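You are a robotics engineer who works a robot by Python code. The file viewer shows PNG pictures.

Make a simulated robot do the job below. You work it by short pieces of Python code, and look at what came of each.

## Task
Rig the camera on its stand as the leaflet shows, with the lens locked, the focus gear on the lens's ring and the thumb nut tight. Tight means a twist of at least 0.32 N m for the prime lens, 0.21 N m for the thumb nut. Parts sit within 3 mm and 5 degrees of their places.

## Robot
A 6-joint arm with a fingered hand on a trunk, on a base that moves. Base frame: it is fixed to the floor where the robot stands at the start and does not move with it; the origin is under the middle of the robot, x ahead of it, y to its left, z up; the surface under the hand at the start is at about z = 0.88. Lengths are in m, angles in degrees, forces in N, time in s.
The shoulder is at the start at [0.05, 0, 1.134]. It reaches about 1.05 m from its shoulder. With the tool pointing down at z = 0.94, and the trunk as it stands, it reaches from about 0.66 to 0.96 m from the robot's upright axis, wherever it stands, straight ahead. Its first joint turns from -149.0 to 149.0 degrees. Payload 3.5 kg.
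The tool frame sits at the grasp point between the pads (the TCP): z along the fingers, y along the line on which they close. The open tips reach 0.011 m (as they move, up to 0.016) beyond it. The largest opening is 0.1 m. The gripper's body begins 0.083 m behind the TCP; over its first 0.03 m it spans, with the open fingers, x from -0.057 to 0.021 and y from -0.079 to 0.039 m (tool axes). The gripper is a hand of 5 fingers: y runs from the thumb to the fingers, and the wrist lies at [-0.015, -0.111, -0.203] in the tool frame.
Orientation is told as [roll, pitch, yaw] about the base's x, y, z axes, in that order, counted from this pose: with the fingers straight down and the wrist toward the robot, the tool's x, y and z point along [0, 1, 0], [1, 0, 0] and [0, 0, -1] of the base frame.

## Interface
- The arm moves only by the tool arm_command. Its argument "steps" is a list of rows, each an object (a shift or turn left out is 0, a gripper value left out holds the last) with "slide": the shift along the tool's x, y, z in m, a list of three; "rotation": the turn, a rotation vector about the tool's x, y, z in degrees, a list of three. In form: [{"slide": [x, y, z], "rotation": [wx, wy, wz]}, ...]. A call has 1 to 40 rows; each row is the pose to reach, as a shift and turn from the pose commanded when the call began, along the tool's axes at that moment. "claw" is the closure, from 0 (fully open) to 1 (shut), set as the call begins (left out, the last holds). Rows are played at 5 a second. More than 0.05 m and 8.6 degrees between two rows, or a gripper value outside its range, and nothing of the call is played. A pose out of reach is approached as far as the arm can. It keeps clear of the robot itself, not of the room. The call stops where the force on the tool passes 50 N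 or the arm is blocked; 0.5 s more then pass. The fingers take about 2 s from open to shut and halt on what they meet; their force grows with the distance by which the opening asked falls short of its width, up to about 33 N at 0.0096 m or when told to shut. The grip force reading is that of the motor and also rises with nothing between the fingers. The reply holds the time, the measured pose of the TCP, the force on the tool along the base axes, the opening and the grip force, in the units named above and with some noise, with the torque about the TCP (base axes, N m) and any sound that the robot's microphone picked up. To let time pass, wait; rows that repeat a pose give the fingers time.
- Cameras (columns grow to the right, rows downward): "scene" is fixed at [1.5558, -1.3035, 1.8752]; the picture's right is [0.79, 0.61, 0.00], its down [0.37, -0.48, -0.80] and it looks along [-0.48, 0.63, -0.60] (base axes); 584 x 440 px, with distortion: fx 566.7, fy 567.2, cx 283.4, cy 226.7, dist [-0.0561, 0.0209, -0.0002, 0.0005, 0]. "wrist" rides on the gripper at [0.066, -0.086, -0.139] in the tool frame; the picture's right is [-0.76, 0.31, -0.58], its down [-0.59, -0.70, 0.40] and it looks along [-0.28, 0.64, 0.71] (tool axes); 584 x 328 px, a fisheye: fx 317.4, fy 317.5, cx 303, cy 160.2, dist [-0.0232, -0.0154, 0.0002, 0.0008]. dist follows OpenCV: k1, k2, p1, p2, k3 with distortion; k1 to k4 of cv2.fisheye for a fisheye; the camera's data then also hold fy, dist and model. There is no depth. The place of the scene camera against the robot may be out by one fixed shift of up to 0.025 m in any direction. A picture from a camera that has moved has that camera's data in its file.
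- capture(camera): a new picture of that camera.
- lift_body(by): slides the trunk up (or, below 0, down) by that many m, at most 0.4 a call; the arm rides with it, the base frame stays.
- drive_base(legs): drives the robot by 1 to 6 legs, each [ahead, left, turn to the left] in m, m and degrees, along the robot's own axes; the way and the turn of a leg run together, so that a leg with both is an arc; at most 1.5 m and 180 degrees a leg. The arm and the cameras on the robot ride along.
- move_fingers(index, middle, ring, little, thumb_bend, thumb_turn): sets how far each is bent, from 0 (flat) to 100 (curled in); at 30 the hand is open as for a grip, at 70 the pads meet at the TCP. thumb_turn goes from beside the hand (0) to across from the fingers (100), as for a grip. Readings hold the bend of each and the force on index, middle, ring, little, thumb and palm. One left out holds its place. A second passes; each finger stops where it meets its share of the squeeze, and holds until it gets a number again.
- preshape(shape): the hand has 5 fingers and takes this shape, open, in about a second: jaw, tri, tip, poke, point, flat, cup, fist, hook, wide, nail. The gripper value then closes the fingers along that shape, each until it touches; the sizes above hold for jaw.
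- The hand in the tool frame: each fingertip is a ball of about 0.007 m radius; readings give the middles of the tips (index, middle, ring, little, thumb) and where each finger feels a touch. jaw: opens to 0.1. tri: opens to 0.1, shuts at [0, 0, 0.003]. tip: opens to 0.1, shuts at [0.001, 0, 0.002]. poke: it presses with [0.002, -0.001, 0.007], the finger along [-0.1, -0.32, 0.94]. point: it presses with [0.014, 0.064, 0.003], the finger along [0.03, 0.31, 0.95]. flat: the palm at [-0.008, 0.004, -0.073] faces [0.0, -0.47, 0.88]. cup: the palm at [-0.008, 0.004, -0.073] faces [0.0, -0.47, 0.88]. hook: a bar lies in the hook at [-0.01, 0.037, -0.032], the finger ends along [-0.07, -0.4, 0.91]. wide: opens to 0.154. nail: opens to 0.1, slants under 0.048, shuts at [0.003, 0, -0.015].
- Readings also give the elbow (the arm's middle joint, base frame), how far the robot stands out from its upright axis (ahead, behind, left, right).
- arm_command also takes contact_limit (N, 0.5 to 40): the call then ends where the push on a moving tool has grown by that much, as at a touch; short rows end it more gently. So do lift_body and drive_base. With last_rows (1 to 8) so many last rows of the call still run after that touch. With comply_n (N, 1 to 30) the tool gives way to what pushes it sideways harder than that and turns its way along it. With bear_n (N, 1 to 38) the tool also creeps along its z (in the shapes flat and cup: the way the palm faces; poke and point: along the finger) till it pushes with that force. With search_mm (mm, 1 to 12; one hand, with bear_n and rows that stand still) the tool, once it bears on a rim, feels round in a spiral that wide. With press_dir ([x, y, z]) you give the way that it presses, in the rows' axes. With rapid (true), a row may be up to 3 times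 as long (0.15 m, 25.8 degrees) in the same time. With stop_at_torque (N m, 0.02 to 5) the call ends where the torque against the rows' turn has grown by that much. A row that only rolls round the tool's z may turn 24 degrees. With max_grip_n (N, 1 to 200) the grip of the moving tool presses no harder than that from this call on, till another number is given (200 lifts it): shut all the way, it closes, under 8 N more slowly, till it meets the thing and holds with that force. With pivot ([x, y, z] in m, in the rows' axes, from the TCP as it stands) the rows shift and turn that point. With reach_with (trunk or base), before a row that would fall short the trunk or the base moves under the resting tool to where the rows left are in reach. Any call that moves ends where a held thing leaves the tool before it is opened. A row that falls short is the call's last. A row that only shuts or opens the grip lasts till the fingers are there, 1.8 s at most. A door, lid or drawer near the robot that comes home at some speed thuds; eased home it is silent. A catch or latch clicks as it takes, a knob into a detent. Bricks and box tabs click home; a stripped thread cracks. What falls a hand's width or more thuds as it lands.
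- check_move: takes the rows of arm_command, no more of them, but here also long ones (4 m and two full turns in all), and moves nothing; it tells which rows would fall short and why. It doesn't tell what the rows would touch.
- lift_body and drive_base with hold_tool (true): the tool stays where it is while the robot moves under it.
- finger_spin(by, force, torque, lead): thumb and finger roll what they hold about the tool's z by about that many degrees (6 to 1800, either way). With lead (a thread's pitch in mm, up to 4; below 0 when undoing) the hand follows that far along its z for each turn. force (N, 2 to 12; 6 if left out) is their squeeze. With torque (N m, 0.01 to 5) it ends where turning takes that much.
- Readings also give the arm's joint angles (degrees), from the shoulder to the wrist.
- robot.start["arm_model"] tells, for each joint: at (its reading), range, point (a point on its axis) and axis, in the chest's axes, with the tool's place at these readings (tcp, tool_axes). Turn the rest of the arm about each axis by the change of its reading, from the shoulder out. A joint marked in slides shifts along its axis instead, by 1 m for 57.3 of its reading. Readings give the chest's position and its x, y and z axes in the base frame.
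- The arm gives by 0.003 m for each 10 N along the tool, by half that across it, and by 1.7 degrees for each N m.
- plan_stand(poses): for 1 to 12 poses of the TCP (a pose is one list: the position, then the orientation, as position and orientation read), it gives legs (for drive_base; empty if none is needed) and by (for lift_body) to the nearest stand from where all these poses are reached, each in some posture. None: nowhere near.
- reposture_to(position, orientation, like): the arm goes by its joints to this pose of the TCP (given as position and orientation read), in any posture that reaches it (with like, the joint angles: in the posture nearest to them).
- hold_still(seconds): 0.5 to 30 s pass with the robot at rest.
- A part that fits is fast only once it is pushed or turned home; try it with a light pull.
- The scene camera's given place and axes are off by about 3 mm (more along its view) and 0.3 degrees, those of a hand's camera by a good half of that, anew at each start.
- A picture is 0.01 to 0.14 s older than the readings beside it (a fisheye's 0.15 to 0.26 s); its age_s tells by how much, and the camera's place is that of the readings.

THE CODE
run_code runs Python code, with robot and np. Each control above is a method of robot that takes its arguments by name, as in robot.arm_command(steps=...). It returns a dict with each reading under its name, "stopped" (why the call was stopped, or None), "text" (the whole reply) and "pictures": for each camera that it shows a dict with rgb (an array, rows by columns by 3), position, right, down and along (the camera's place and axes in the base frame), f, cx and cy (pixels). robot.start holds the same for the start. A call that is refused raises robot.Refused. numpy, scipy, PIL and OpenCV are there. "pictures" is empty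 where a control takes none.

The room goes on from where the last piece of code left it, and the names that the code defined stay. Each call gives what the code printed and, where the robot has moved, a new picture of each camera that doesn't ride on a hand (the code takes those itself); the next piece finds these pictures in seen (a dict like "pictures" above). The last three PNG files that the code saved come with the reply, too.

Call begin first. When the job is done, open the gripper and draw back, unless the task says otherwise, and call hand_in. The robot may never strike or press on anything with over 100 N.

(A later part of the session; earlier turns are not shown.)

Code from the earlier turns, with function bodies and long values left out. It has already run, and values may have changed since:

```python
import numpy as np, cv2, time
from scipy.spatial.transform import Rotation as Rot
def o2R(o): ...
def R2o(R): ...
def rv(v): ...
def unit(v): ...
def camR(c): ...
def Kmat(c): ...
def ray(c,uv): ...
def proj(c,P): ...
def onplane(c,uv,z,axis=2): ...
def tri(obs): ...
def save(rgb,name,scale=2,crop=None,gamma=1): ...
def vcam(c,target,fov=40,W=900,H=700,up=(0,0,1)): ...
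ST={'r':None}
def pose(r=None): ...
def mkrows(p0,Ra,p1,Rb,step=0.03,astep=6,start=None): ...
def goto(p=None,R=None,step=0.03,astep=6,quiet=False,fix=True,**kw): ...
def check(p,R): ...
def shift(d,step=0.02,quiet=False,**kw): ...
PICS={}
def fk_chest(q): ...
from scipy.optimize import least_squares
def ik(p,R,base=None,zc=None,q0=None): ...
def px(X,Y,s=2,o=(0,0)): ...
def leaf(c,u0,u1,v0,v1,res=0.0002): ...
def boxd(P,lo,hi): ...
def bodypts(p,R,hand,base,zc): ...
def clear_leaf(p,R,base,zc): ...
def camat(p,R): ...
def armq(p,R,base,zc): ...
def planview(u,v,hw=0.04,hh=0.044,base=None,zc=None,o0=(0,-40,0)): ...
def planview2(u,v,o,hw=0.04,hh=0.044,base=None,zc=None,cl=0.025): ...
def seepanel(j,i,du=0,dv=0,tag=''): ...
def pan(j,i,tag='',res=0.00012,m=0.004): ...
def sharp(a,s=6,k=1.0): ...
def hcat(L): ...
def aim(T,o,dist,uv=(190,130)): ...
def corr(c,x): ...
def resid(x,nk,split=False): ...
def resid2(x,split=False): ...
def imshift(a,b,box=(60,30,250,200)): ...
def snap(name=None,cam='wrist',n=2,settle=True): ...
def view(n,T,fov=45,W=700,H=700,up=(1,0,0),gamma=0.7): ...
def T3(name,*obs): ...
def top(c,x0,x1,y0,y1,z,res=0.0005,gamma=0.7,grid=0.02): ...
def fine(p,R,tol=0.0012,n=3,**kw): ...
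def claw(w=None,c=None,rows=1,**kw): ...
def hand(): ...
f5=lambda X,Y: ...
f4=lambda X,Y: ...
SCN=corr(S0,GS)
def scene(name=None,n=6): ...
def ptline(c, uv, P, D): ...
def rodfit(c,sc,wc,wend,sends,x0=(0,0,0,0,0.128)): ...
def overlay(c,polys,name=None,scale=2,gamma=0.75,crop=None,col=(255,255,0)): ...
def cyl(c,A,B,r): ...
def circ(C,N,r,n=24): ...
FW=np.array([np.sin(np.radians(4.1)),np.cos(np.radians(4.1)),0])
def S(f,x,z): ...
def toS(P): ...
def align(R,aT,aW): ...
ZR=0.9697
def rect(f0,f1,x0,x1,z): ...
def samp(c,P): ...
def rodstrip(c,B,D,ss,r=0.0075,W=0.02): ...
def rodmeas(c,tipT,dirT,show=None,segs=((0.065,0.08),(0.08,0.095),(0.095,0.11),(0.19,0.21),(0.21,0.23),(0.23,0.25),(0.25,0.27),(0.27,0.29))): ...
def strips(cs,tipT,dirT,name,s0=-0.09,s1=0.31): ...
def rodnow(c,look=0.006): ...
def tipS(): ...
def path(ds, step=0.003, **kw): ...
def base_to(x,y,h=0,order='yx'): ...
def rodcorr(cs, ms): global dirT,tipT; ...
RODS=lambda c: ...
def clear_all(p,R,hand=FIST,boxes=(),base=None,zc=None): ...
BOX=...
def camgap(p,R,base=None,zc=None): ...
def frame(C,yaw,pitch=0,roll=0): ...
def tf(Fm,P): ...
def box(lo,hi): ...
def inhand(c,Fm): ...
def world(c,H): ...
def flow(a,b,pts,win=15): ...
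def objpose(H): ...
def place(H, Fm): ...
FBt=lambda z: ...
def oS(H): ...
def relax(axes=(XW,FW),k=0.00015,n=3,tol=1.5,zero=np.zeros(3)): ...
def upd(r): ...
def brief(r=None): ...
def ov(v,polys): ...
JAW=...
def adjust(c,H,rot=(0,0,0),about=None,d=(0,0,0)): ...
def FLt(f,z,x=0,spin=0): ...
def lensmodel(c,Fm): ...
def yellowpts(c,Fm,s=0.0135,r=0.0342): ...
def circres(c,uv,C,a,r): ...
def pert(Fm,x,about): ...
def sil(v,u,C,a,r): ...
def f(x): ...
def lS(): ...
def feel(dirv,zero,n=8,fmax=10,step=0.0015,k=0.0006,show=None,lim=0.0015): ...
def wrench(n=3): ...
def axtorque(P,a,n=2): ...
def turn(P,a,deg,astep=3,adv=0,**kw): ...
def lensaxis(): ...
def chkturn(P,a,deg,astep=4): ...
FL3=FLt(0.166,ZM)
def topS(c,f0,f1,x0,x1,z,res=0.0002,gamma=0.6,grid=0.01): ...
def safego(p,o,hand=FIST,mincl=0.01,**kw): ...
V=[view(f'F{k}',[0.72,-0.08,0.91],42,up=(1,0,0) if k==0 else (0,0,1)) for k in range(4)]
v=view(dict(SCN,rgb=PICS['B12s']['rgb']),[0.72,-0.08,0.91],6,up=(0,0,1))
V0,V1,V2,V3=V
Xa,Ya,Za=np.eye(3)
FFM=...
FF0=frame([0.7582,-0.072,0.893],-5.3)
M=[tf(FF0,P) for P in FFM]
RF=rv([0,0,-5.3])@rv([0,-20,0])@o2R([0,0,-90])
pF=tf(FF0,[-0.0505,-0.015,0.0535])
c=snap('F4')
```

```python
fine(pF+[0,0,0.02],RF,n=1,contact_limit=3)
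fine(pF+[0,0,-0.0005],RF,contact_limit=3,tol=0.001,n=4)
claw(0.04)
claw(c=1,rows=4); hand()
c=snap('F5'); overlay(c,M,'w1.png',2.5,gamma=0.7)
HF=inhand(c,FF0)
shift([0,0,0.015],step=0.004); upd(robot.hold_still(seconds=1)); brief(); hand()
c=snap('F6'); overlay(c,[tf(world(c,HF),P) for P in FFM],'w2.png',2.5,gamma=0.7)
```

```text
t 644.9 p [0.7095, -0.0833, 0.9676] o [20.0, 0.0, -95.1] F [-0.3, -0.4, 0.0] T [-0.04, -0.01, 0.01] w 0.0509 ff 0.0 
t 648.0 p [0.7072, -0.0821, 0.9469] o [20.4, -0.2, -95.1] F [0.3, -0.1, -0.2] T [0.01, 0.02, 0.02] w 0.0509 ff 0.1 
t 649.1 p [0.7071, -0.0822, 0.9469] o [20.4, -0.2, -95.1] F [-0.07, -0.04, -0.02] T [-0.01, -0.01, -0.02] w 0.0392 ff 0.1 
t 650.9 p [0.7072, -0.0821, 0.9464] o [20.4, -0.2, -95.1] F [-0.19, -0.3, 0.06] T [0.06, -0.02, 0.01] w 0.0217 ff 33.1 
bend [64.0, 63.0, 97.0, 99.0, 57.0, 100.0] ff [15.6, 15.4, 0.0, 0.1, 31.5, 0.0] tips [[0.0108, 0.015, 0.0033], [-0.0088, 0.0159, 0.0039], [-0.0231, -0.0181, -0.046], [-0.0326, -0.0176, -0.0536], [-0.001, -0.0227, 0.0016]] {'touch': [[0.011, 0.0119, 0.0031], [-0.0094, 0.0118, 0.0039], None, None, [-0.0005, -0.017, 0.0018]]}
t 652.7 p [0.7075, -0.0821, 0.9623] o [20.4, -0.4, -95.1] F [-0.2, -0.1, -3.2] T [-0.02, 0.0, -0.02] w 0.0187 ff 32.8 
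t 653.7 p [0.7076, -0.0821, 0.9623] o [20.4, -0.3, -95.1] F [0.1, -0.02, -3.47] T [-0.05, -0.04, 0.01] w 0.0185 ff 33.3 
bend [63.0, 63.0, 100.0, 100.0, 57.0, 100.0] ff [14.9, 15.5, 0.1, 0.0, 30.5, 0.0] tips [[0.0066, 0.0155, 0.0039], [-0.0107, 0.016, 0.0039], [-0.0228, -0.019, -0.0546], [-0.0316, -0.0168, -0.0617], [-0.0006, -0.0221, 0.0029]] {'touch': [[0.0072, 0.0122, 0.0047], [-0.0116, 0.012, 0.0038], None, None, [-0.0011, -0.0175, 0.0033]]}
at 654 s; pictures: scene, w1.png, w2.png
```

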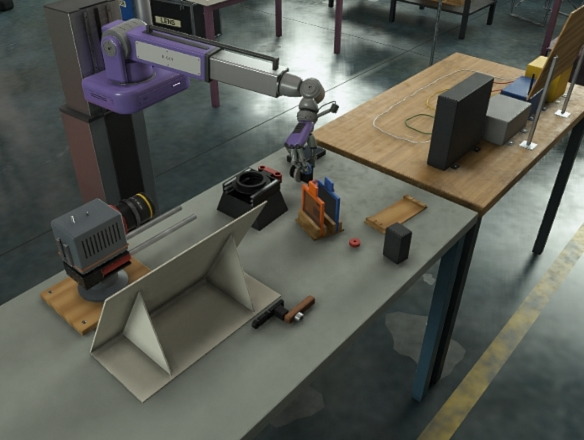

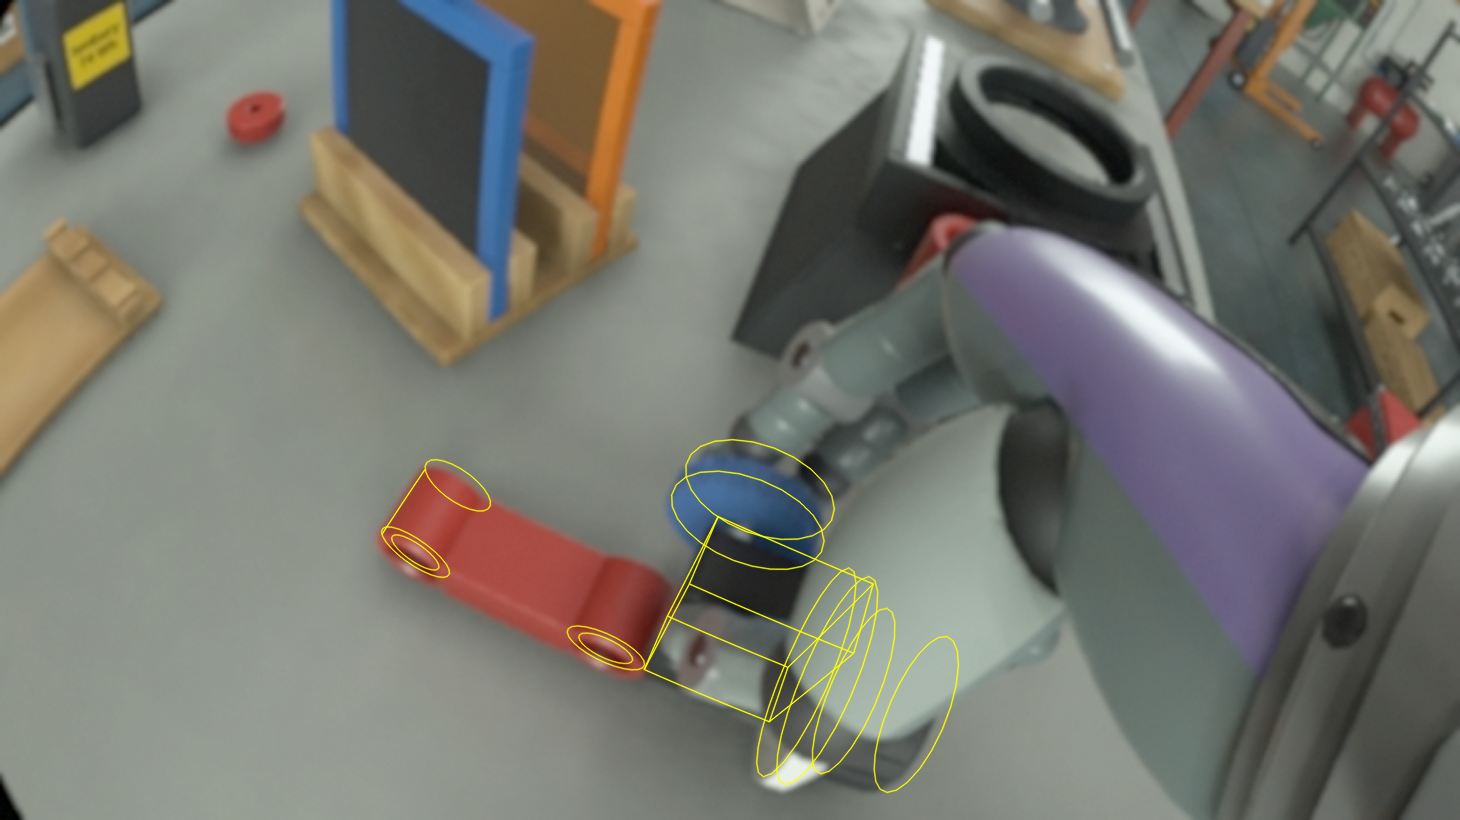

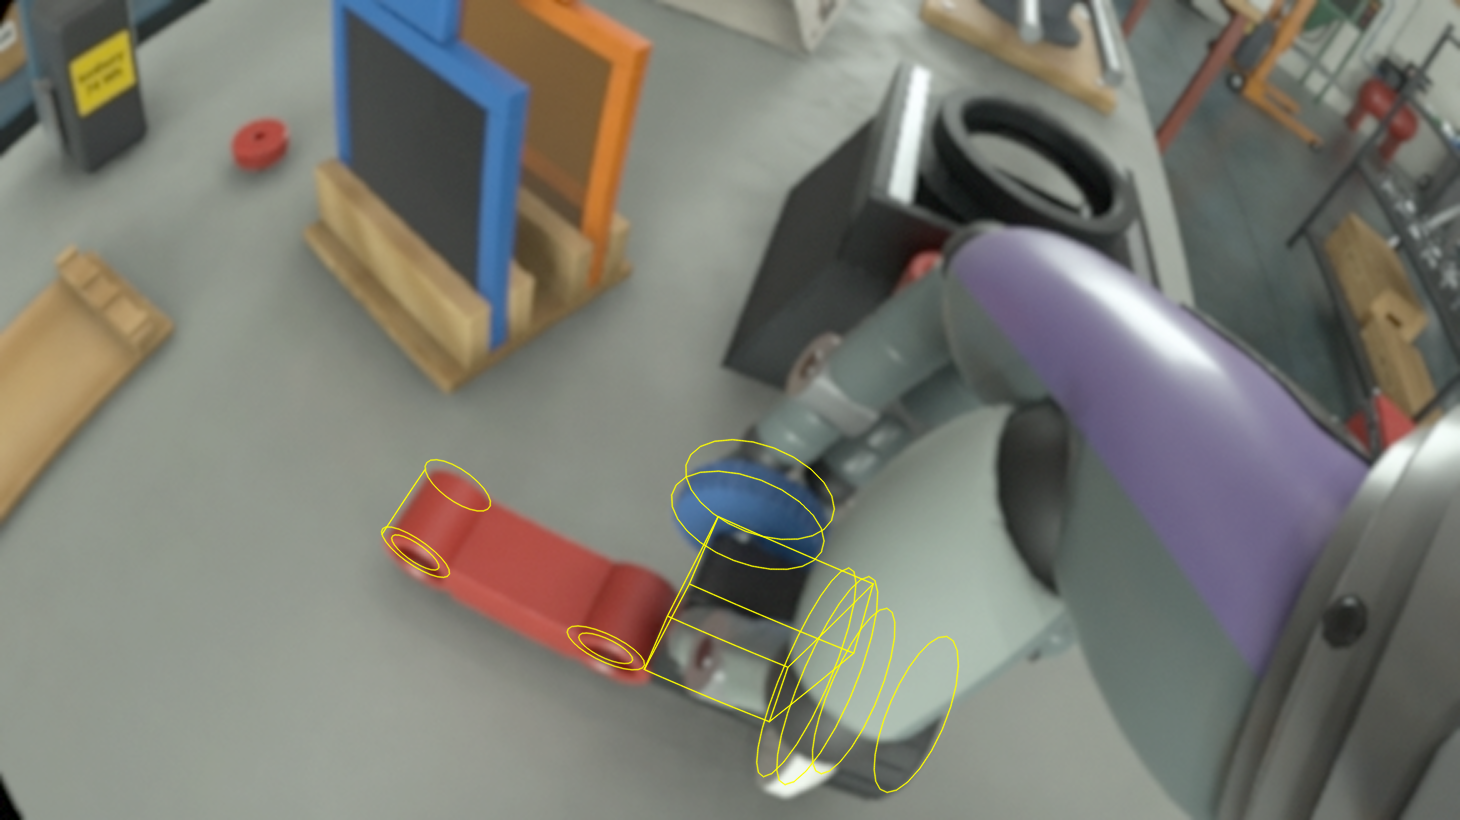

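```python
def cylpts(C,a,r,L,n=40): a=unit(a); return np.r_[circ(C,a,r,n),circ(np.array(C)+a*L,a,r,n)]
def boxpts(lo,hi,n=6): return np.concatenate([np.linspace(P[i],P[i+1],n) for P in box(lo,hi) for i in range(len(P)-1)])
def render(c,parts,roi,ss=6,blur=1.1):
    x0,y0,x1,y1=roi; im=np.zeros(((y1-y0)*ss,(x1-x0)*ss),np.uint8)
    for P,val in parts:
        u=(proj(c,P)-[x0,y0]+.5)*ss-.5
        h=cv2.convexHull(u.astype(np.float32)).reshape(-1,2)
        cv2.fillConvexPoly(im,np.round(h*16).astype(np.int32),int(val*255),cv2.LINE_AA,4)
    im=cv2.resize(im.astype(np.float32)/255,(x1-x0,y1-y0),interpolation=cv2.INTER_AREA)
    return cv2.GaussianBlur(im,(0,0),blur)
def cls(c,kind):
    a=c['rgb'].astype(np.float32); R_,G_,B_=a[...,0],a[...,1],a[...,2]
    return {'red':R_-G_+6,'blue':B_-R_-2,'orange':R_-B_-5}[kind]
def softcls(c,kind,roi,floor=25):
    s=cls(c,kind); m=np.maximum(cv2.dilate(cv2.medianBlur(s,3),np.ones((7,7))),floor)
    x0,y0,x1,y1=roi; return np.clip(s/m,0,1)[y0:y1,x0:x1]
def mkroi(c,P,m=8):
    u=proj(c,P); lo=np.maximum(u.min(0)-m,0).astype(int); hi=np.minimum(u.max(0)+m,[c['rgb'].shape[1],c['rgb'].shape[0]]).astype(int); return (lo[0],lo[1],hi[0],hi[1])
def ffparts(sh):
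    r,th,bh,gx,gz,gr,gy0,gy1=np.array(sh)/1000
    red=[(cylpts([sx*0.03,0,0],-Ya,r,th),1) for sx in(1,-1)]+[(boxpts([-0.03,-th,-bh],[0.03,0,bh]),1)]
    blk=(boxpts([-0.080,-0.0185,-0.004],[-0.042,-0.0005,0.058]),0)
    gear=(cylpts([gx,gy0,gz],-Ya,gr,gy0-gy1),1)
    return {'red':red+[blk,(gear[0],0)],'blue':[gear,blk]}
def silres(c,Fm,parts,cache,kinds=None,masks=None):
    out=[]
    for kind,pl in parts.items():
        if kinds and kind not in kinds: continue
        pw=[(tf(Fm,P),v) for P,v in pl]
        if kind not in cache:
            roi=mkroi(c,np.concatenate([P for P,v in pw if v])); obs=softcls(c,kind,roi); r0=render(c,pw,roi)
            band=(cv2.dilate((r0>0.5).astype(np.uint8),np.ones((13,13)))>0)&(cv2.erode((r0>0.5).astype(np.uint8),np.ones((11,11)))==0)
            cache[kind]=(roi,obs,band)
        roi,obs,band=cache[kind]; out.append((render(c,pw,roi)-obs)[band])
    return np.concatenate(out)
def numjac(f,h):
    def J(x): return np.array([(f(x+np.eye(len(x))[i]*h[i])-f(x-np.eye(len(x))[i]*h[i]))/(2*h[i]) for i in range(len(x))]).T
    return J
sh0=np.array([11.5,25,8.5,-48.5,55.5,17,-21,-30]); vs=['F0','F2','F3','F4']; caches={k:{} for k in vs}
def f(x):
    Fm=pert(FF0,x[8:14],FF0[0]); E=x[14:].reshape(-1,3); pa=ffparts(sh0+x[:8])
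    return np.concatenate([silres(PICS[k],(Fm[0]+e/1000,Fm[1]),pa,caches[k],['red'] if k in('F2','F3') else None)/0.6 for k,e in zip(vs,E)]+[x[14:]/0.6,x[:8]/2,x[8:14]/3])
x0=np.zeros(14+3*len(vs)); s_=least_squares(f,x0,jac=numjac(f,np.full(len(x0),0.2)),loss='soft_l1',f_scale=0.5,max_nfev=12)
print(sh0+s_.x[:8],s_.x[8:14],s_.x[14:]); SHF=sh0+s_.x[:8]; FF1=pert(FF0,s_.x[8:14],FF0[0])
def fitpose(c,Fm,parts,about=None,sp=2.0,sr=2.0,kinds=None,it=2,extra=None):
    about=c['tcp'][0] if about is None else about; x=np.zeros(6)
    for i in range(it):
        cache={}
        def f(x):
            Fx=pert(Fm,x,about); return np.r_[silres(c,Fx,parts,cache,kinds)/0.6,x[:3]/sp,x[3:]/sr,extra(Fx) if extra else []]
        f(x); s=least_squares(f,x,jac=numjac(f,np.full(6,0.2)),loss='soft_l1',f_scale=0.5,max_nfev=12); x=s.x
    print('fit',x.round(2),'sd',np.sqrt(np.diag(np.linalg.inv(s.jac.T@s.jac))).round(2)); return pert(Fm,x,about)
HF=inhand(PICS['F5'],FF1); c=PICS['F6']; W=fitpose(c,world(c,HF),ffparts(SHF),sp=[2,3,1]); HF=inhand(c,W)
overlay(c,[tf(W,P) for P in FFM],'w2.png',5,gamma=0.7,crop=(130,160,400,328))
```

```text
[ 12.3893  25.0273   9.3434 -48.5332  55.2652  17.5942 -20.7761 -26.8542] [ 0.6857  0.511  -1.4507  2.6754 -0.0563 -0.2062] [-0.1836 -0.0448 -0.2194  0.2151 -1.0563  0.1824  0.2323  0.2046  0.5977 -0.2101  0.3179 -1.2876]
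fit [-1.81  1.58 -1.42  0.46  0.62 -0.71] sd [0.14 0.39 0.55 0.24 0.2  0.19]
at 654 s; pictures: w2.png
```

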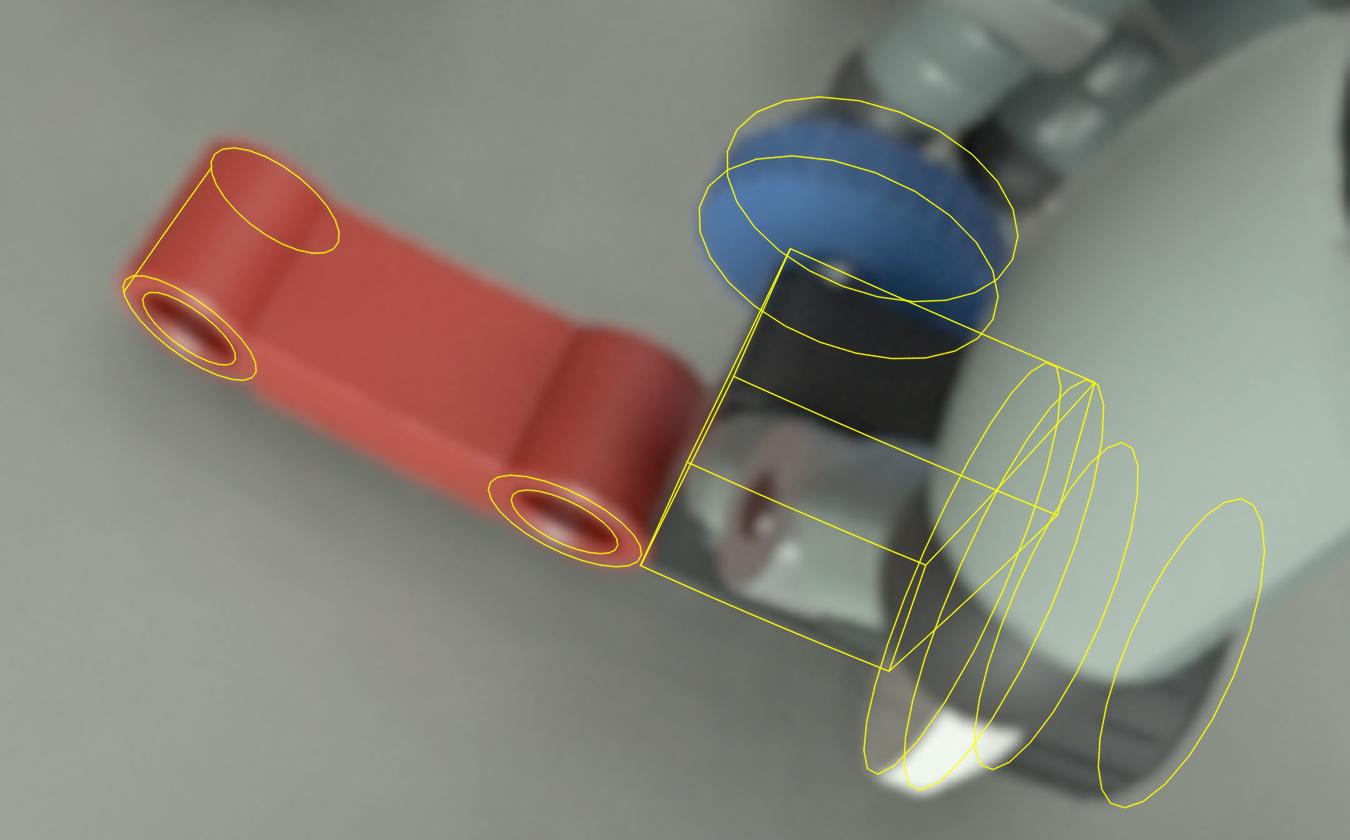

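```python
caches={k:{} for k in vs}
def f(x):
    Fm=pert(FF0,x[8:14],FF0[0]); E=x[14:].reshape(-1,3); pa=ffparts(sh0+x[:8])
    return np.concatenate([silres(PICS[k],(Fm[0]+e/1000,Fm[1]),pa,caches[k],['red'] if k in('F2','F3') else None)/0.6 for k,e in zip(vs,E)]+[x[14:]/0.6,x[:8]/2,x[8:14]/[3,3,3,0.02,2,2]])
s_=least_squares(f,x0,jac=numjac(f,np.full(len(x0),0.2)),loss='soft_l1',f_scale=0.5,max_nfev=15)
print(sh0+s_.x[:8],s_.x[8:14],s_.x[14:]); SHF=sh0+s_.x[:8]; FF1=pert(FF0,s_.x[8:14],FF0[0])
FFM=[circ([sx*0.03,0,0],Ya,r) for sx in(1,-1) for r in(0.008,0.0122)]+[circ([sx*0.03,-0.025,0],Ya,0.0122) for sx in(1,-1)]+box([-0.080,-0.0185,-0.004],[-0.042,-0.0005,0.058])+[circ([SHF[3]/1000,y/1000,SHF[4]/1000],Ya,SHF[5]/1000) for y in SHF[6:8]]+[circ([x,-0.0095,0.018],Xa,r) for x,r in((-0.083,0.03),(-0.112,0.023))]
HF=inhand(PICS['F5'],FF1); c=PICS['F6']; W=fitpose(c,world(c,HF),ffparts(SHF),sp=[2,3,1]); HF=inhand(c,W)
shift([0,0,0.17],step=0.015)
base_to(-0.22,-0.40,order='xy')
FFt=lambda f,z=ZR,x=0: frame(S(f,x,z),-4.1)
p,R=place(HF,FFt(0.325)); print(p,R2o(R),ik(p,R),clear_all(p,R,JAW,BOX))
goto(p+[0,0,0.06],R,step=0.015,quiet=True); goto(p,R,step=0.01,contact_limit=3)
c=snap('F7',n=3); W=fitpose(c,world(c,HF),ffparts(SHF),sp=[1.5,1.5,1],sr=1.5); HF=inhand(c,W)
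overlay(c,[tf(W,P) for P in FFM]+RODS(c),'w1.png',4,gamma=0.7,crop=(100,40,420,328))
sc=scene('F7s'); overlay(sc,[tf(W,P) for P in FFM]+RODS(sc),'w2.png',10,gamma=0.7,crop=(140,160,240,240))
```

```text
[ 12.091   25.0703   9.0402 -48.4396  54.9839  17.2874 -21.6185 -28.996 ] [ 0.493   0.6285 -1.2496  0.0803  0.0472  0.3875] [-0.267  -0.514  -0.0532  0.1131 -0.3618  0.0417  0.3867  0.3956 -0.0407 -0.1389  0.6687  0.0095]
fit [-1.77  0.95 -1.79  1.67  0.5  -1.19] sd [0.13 0.36 0.52 0.23 0.19 0.19]
t 657.1 p [0.7077, -0.0826, 1.1313] o [20.4, -0.3, -95.1] F [0.3, 0.4, -3.1] T [-0.02, -0.04, 0.03] w 0.0165 ff 33.0 
t 660.3 p [0.5959, -0.3713, 1.1307] o [20.5, -0.2, -94.5] F [-0.3, -0.6, -3.7] T [-0.03, -0.06, 0.01] w 0.016 ff 32.8 
base [-0.2134, -0.4014, 1.5]
[ 0.5402 -0.4489  1.0272] [ 21.1835  -1.9178 -93.1257] (array([ -5.3,  89.9,   0. ,   8.5, -42.7, -79.8, 110.8]), True) {'leaf': 0.237, 'table': 0.131, 'batt': 0.51, 'filt': 0.243, 'matte': 0.074, 'mon': 0.64, 'rig': 0.076, 'rods': 0.032, 'ff': 0.302, 'monitor': 0.385}
t 665.0 p [0.5398, -0.4507, 1.0291] o [21.3, -2.0, -92.8] F [0.0, -0.1, -3.6] T [-0.06, -0.02, -0.02] w 0.0165 ff 32.7 
fit [-1.43  1.12 -0.43 -1.16 -1.33  1.79] sd [0.13 0.37 0.5  0.23 0.19 0.19]
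at 666 s; pictures: scene, w1.png, w2.png
```

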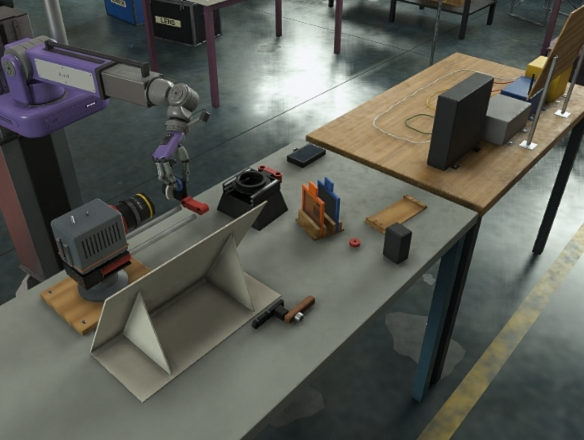

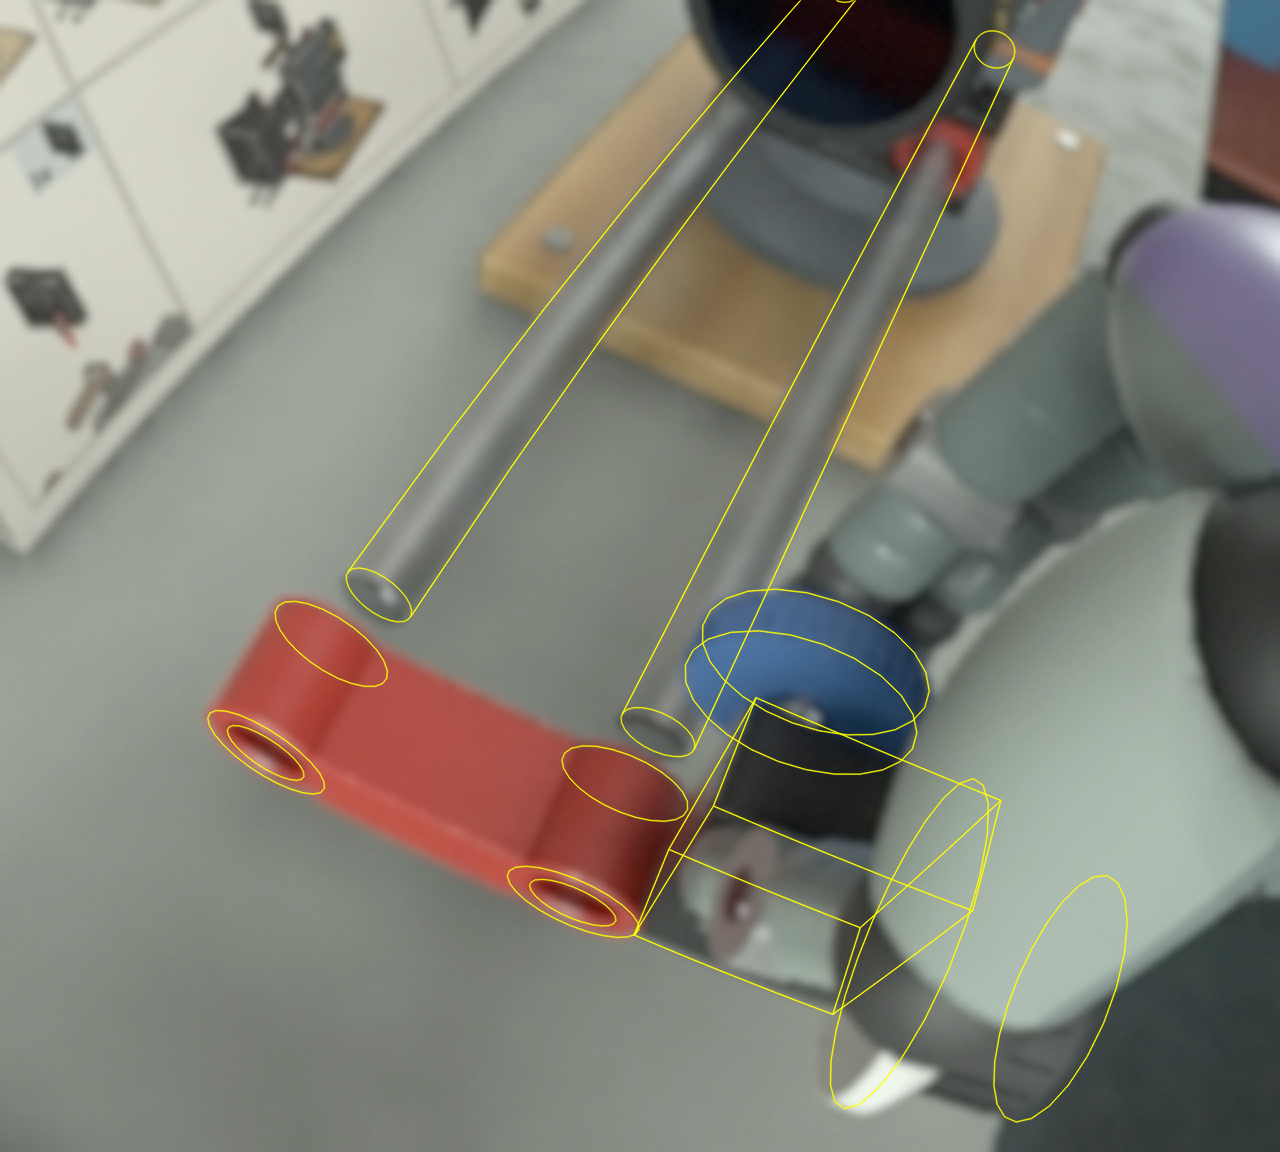

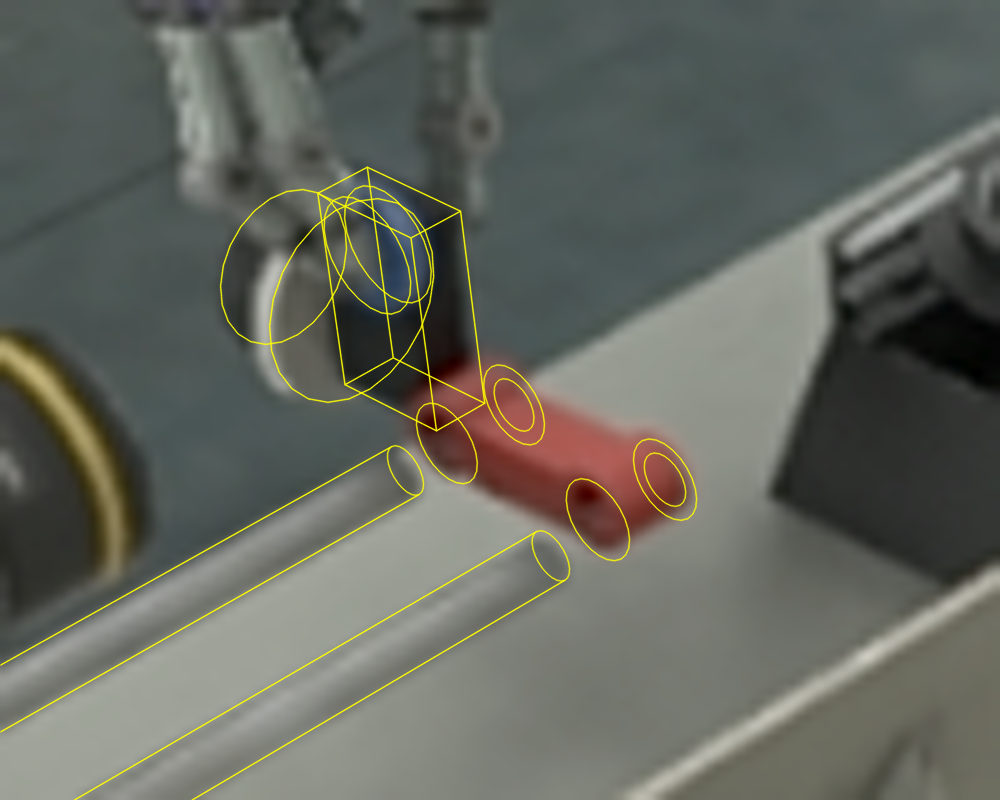

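```python
def fit2(c,sc,Fm,parts,sp=2.0,sr=2.0,it=2,skinds=('red',),ws=0.3,kinds=None):
    about=c['tcp'][0]; x=np.zeros(9)
    for i in range(it):
        c1={};c2={}
        def f(x):
            Fx=pert(Fm,x,about); return np.r_[silres(c,Fx,parts,c1,kinds)/0.6,silres(sc,(Fx[0]+x[6:]/1000,Fx[1]),parts,c2,skinds)/ws,x[:3]/sp,x[3:6]/sr,x[6:]/0.7]
        f(x); s=least_squares(f,x,jac=numjac(f,np.full(9,0.25)),loss='soft_l1',f_scale=0.5,max_nfev=12); x=s.x
    print('fit',x.round(2),'sd',np.sqrt(np.diag(np.linalg.inv(s.jac.T@s.jac))).round(2)[:6]); return pert(Fm,x,about)
def rep(Fm,Ft):
    print('offset in stand axes (f,x,z) mm',((toS(Fm[0])-toS(Ft[0]))*1000).round(1),'rot (about x,f,z)',(rv([0,0,4.1])@Rot.from_matrix(Fm[1]@Ft[1].T).as_rotvec(degrees=True)).round(2))
rep(W,FFt(0.325))
W2=fit2(c,sc,W,ffparts(SHF),sp=3,sr=3); rep(W2,FFt(0.325))
overlay(c,[tf(W2,P) for P in FFM]+RODS(c),'w1.png',4,gamma=0.7,crop=(100,140,420,328))
overlay(sc,[tf(W2,P) for P in FFM]+RODS(sc),'w2.png',12,gamma=0.7,crop=(150,170,230,230))
```

```text
offset in stand axes (f,x,z) mm [0.1 0.3 2.4] rot (about x,f,z) [-1.14 -1.45  2.05]
fit [ 0.03  0.3   0.41 -0.17  0.1   0.01 -4.33 -0.12  0.84] sd [0.13 0.37 0.5  0.23 0.19 0.18]
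offset in stand axes (f,x,z) mm [0.2 0.2 2.7] rot (about x,f,z) [-1.31 -1.37  2.07]
at 666 s; pictures: w1.png, w2.png
```

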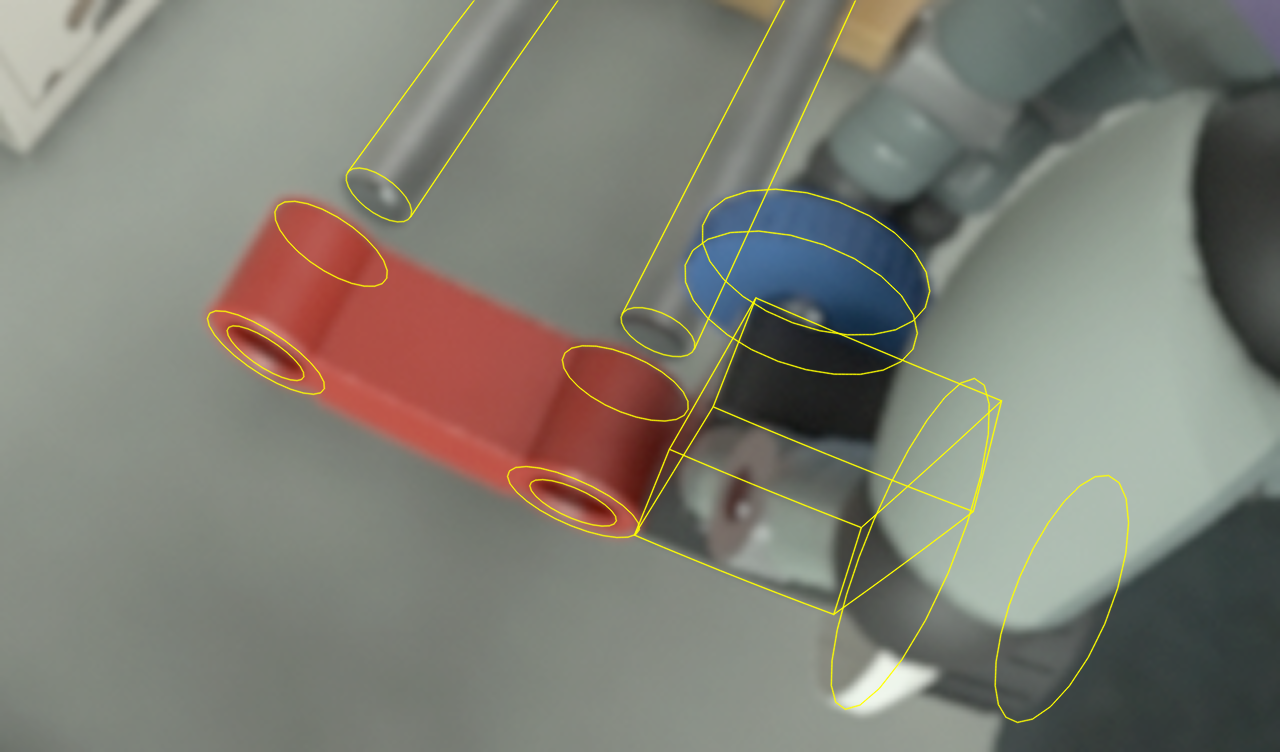

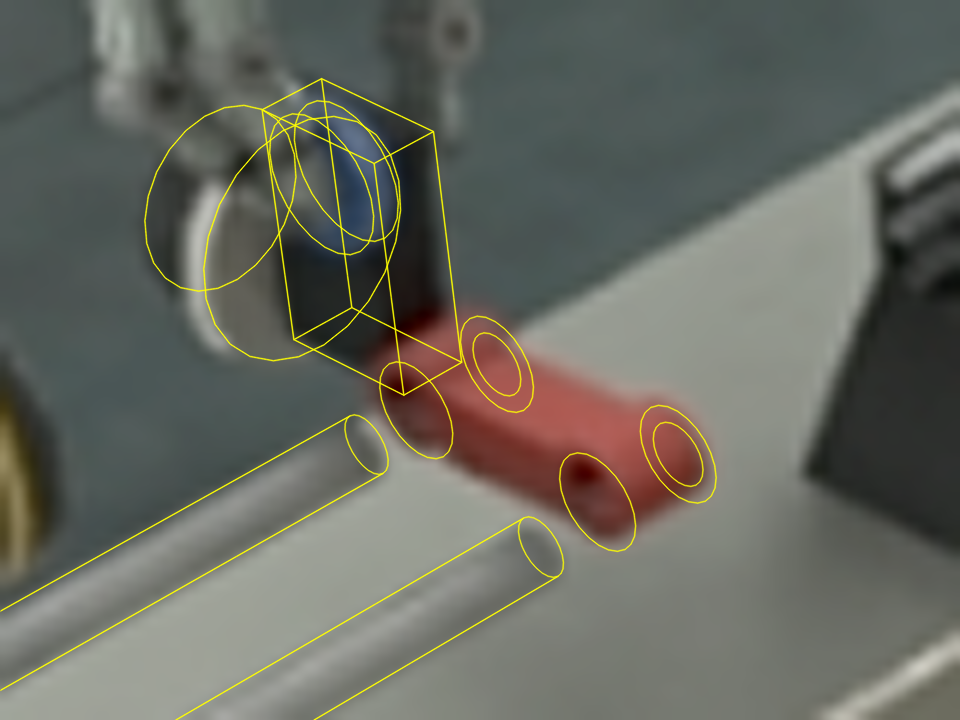

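```python
HF=inhand(c,(W2[0]+[0,0,0.0012],W2[1]))
p,R=place(HF,FFt(0.316)); fine(p,R,contact_limit=3)
c=snap('F8',n=3); W=fitpose(c,world(c,HF),ffparts(SHF),sp=[1.5,1.5,1],sr=1.5); rep(W,FFt(0.316))
overlay(c,[tf(W,P) for P in FFM[:6]]+RODS(c),'w1.png',5,gamma=0.7,crop=(130,150,330,290))
sc=scene('F8s',n=8); overlay(sc,[tf(W,P) for P in FFM[:6]]+RODS(sc),'w2.png',14,gamma=0.7,crop=(155,180,220,230))
g=cv2.cvtColor(sc['rgb'],cv2.COLOR_RGB2GRAY); save(np.dstack([g]*3),'w3.png',14,(155,180,220,230),gamma=0.7)
```

```text
t 667.7 p [0.5402, -0.4595, 1.0251] o [20.1, -0.6, -94.7] F [-0.2, -0.4, -3.7] T [-0.01, -0.03, 0.0] w 0.0162 ff 33.2 
fit [ 0.05 -0.04 -1.27  0.05 -0.26 -0.5 ] sd [0.14 0.35 0.52 0.23 0.2  0.19]
offset in stand axes (f,x,z) mm [-0.1 -0.2 -1.6] rot (about x,f,z) [ 0.18 -0.43 -0.29]
at 668 s; pictures: scene, w1.png, w2.png, w3.png
```

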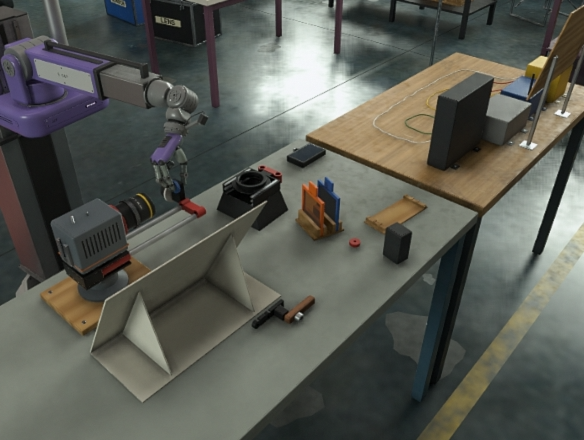

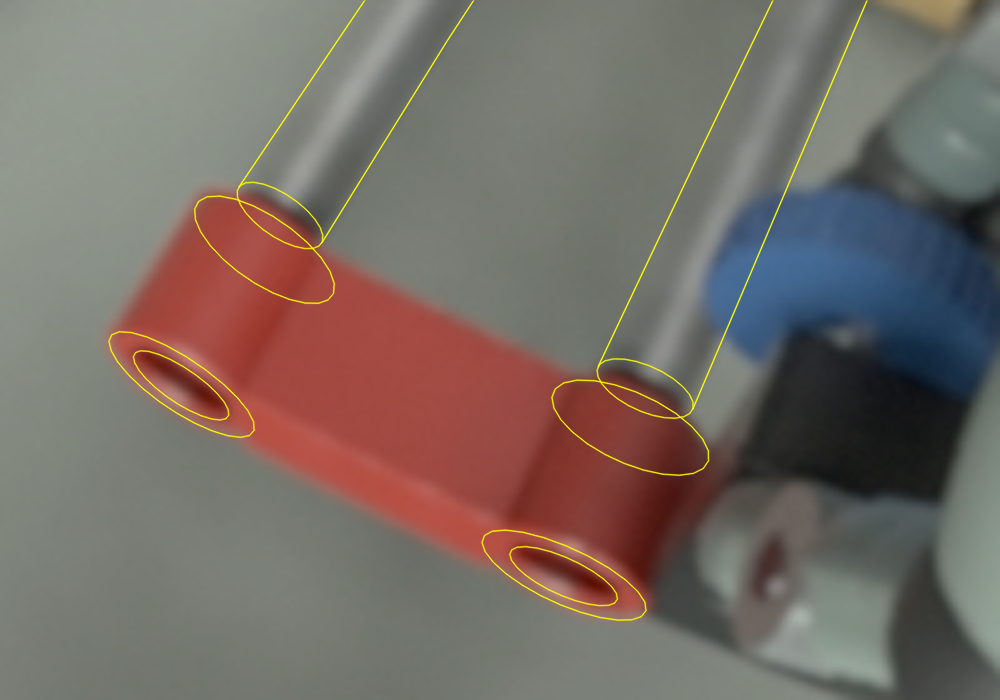

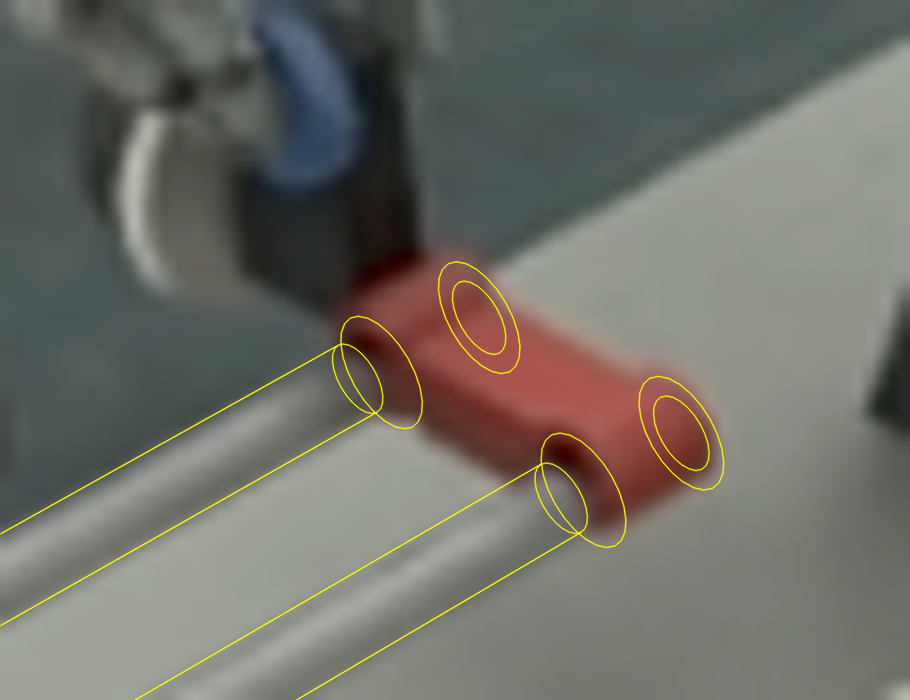

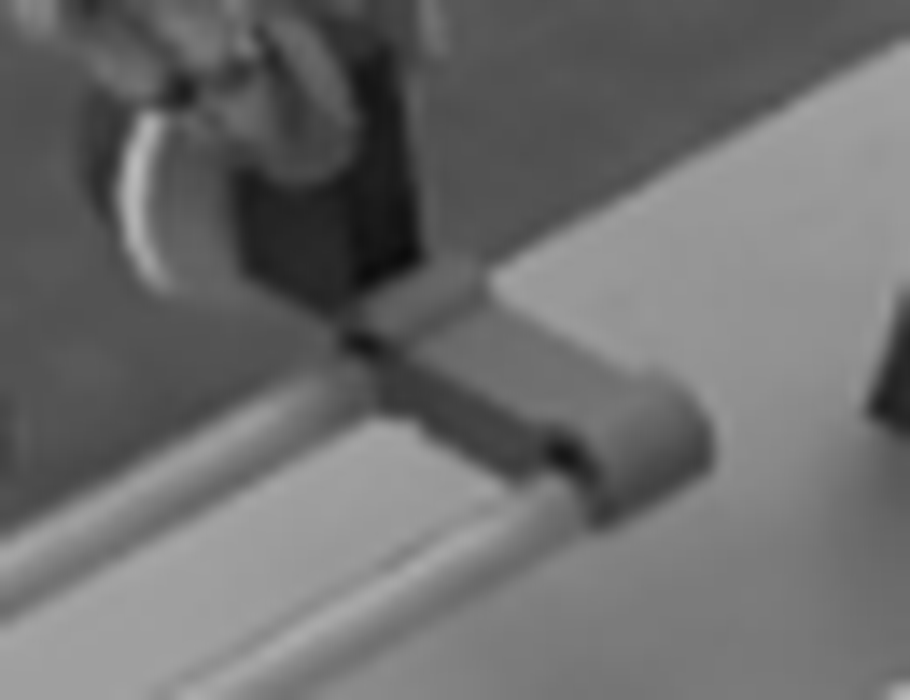

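```python
shift([0,0,-0.0022])
sc=scene('F9s',n=8); g=cv2.cvtColor(sc['rgb'],cv2.COLOR_RGB2GRAY); save(np.dstack([g]*3),'w3.png',14,(155,180,220,230),gamma=0.7)
r=shift(-FW*0.016,step=0.002,contact_limit=3.5)
upd(robot.hold_still(seconds=0.5)); brief(); print(toS(objpose(HF)[0]))
c=snap('F9',n=2); W=fitpose(c,world(c,HF),ffparts(SHF),sp=[1.5,1.5,1],sr=1.5); rep(W,FFt(0.31))
overlay(c,[tf(W,P) for P in FFM[:6]]+RODS(c),'w1.png',5,gamma=0.7,crop=(130,150,330,290))
```

```text
t 668.9 p [0.5399, -0.4594, 1.0253] o [20.1, -0.6, -94.7] F [-0.7, -0.4, -3.6] T [-0.03, -0.01, 0.01] w 0.0162 ff 33.2 
t 671.1 p [0.5399, -0.4749, 1.0237] o [20.1, -0.6, -94.7] F [0.4, -0.8, -2.0] T [-0.04, 0.02, 0.0] w 0.0162 ff 32.6 
t 671.6 p [0.5399, -0.4749, 1.0237] o [20.1, -0.6, -94.7] F [0.46, -0.26, -3.6] T [-0.03, -0.01, -0.02] w 0.0162 ff 33.0 
[0.3006 0.0004 0.9677]
fit [ 0.05 -0.42 -1.95  0.3  -0.33 -0.4 ] sd [0.14 0.36 0.53 0.24 0.2  0.19]
offset in stand axes (f,x,z) mm [-10.5   0.4  -3.5] rot (about x,f,z) [ 0.36 -0.47 -0.21]
at 672 s; pictures: scene, w3.png, w1.png
```

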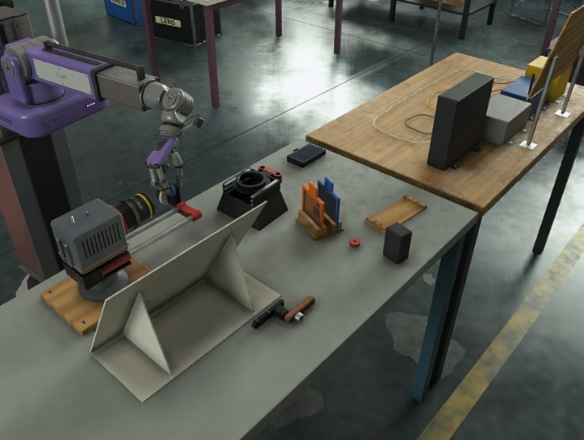

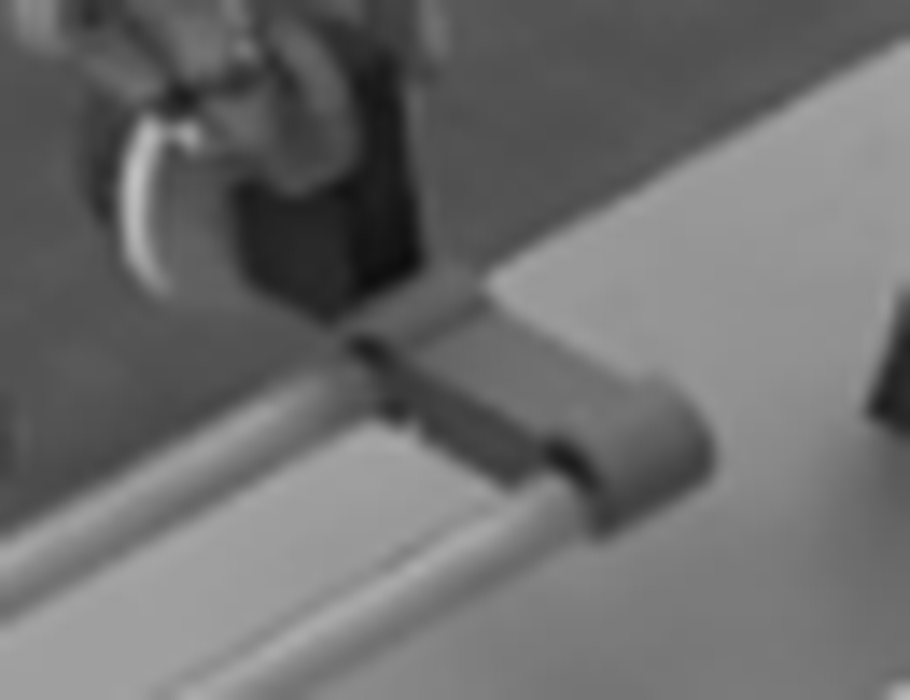

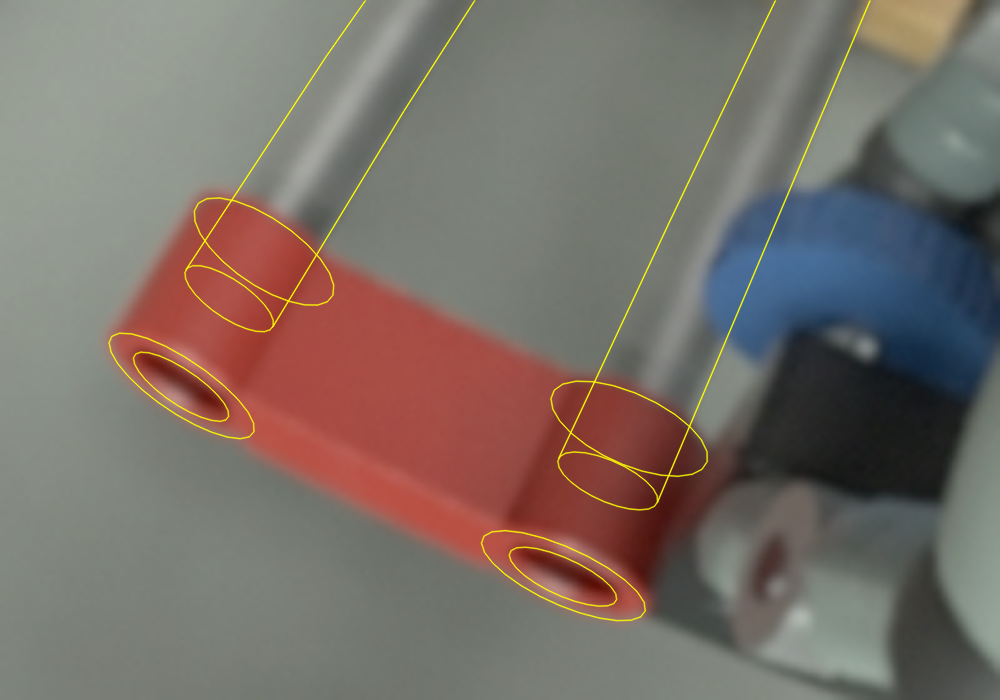

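```python
Z0=np.array([0,0,-3.5])
def slide(dist,zero,seg=0.02,lim=6,H=None):
    done=0
    while done<dist-1e-6:
        d=min(seg,dist-done); Fm=np.array(ST['r'].get('mean force',zero))-zero; lat=Fm-FW*(Fm@FW); lat=np.clip(lat*0.0004,-0.0015,0.0015)*(np.abs(lat)>0.7)
        r=shift(-FW*d+lat,step=0.004,contact_limit=lim,quiet=True); st=r['stopped']; upd(robot.hold_still(seconds=0.5)); brief()
        if H: print('   at',toS(objpose(H)[0]).round(4))
        if st: print('STOP',st[:60]); return False
        done+=d
    return True
slide(0.07,Z0,H=HF)
c=snap('F10',n=2); overlay(c,[tf(world(c,HF),P) for P in FFM[:6]]+RODS(c)+lensmodel(c,FL3),'w1.png',2.5,gamma=0.7)
sc=scene(); save(sc['rgb'],'w2.png',8,(90,130,220,250),gamma=0.7)
```

```text
t 674.2 p [0.5368, -0.4956, 1.0239] o [19.9, -0.6, -94.6] F [-0.31, 0.0, -2.88] T [-0.05, -0.02, 0.02] w 0.0158 ff 32.7 
   at [ 0.2798 -0.0015  0.9677]
t 676.6 p [0.5341, -0.5134, 1.0234] o [19.9, -0.6, -94.5] F [-1.49, 0.71, -0.95] T [-0.06, 0.03, 0.11] w 0.0164 ff 32.6 
   at [ 0.262  -0.0029  0.9672]
t 678.7 p [0.5338, -0.5346, 1.0237] o [19.9, -0.5, -94.4] F [0.22, 1.89, -3.13] T [0.01, -0.04, 0.18] w 0.0163 ff 32.7 
   at [ 0.241  -0.0017  0.9676]
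t 680.3 p [0.5354, -0.5441, 1.0245] o [19.8, -0.7, -94.6] F [-1.39, 0.02, -2.54] T [0.01, 0.03, 0.03] w 0.0162 ff 33.6 
   at [0.2313 0.0005 0.9682]
at 681 s; pictures: scene, w1.png, w2.png
```

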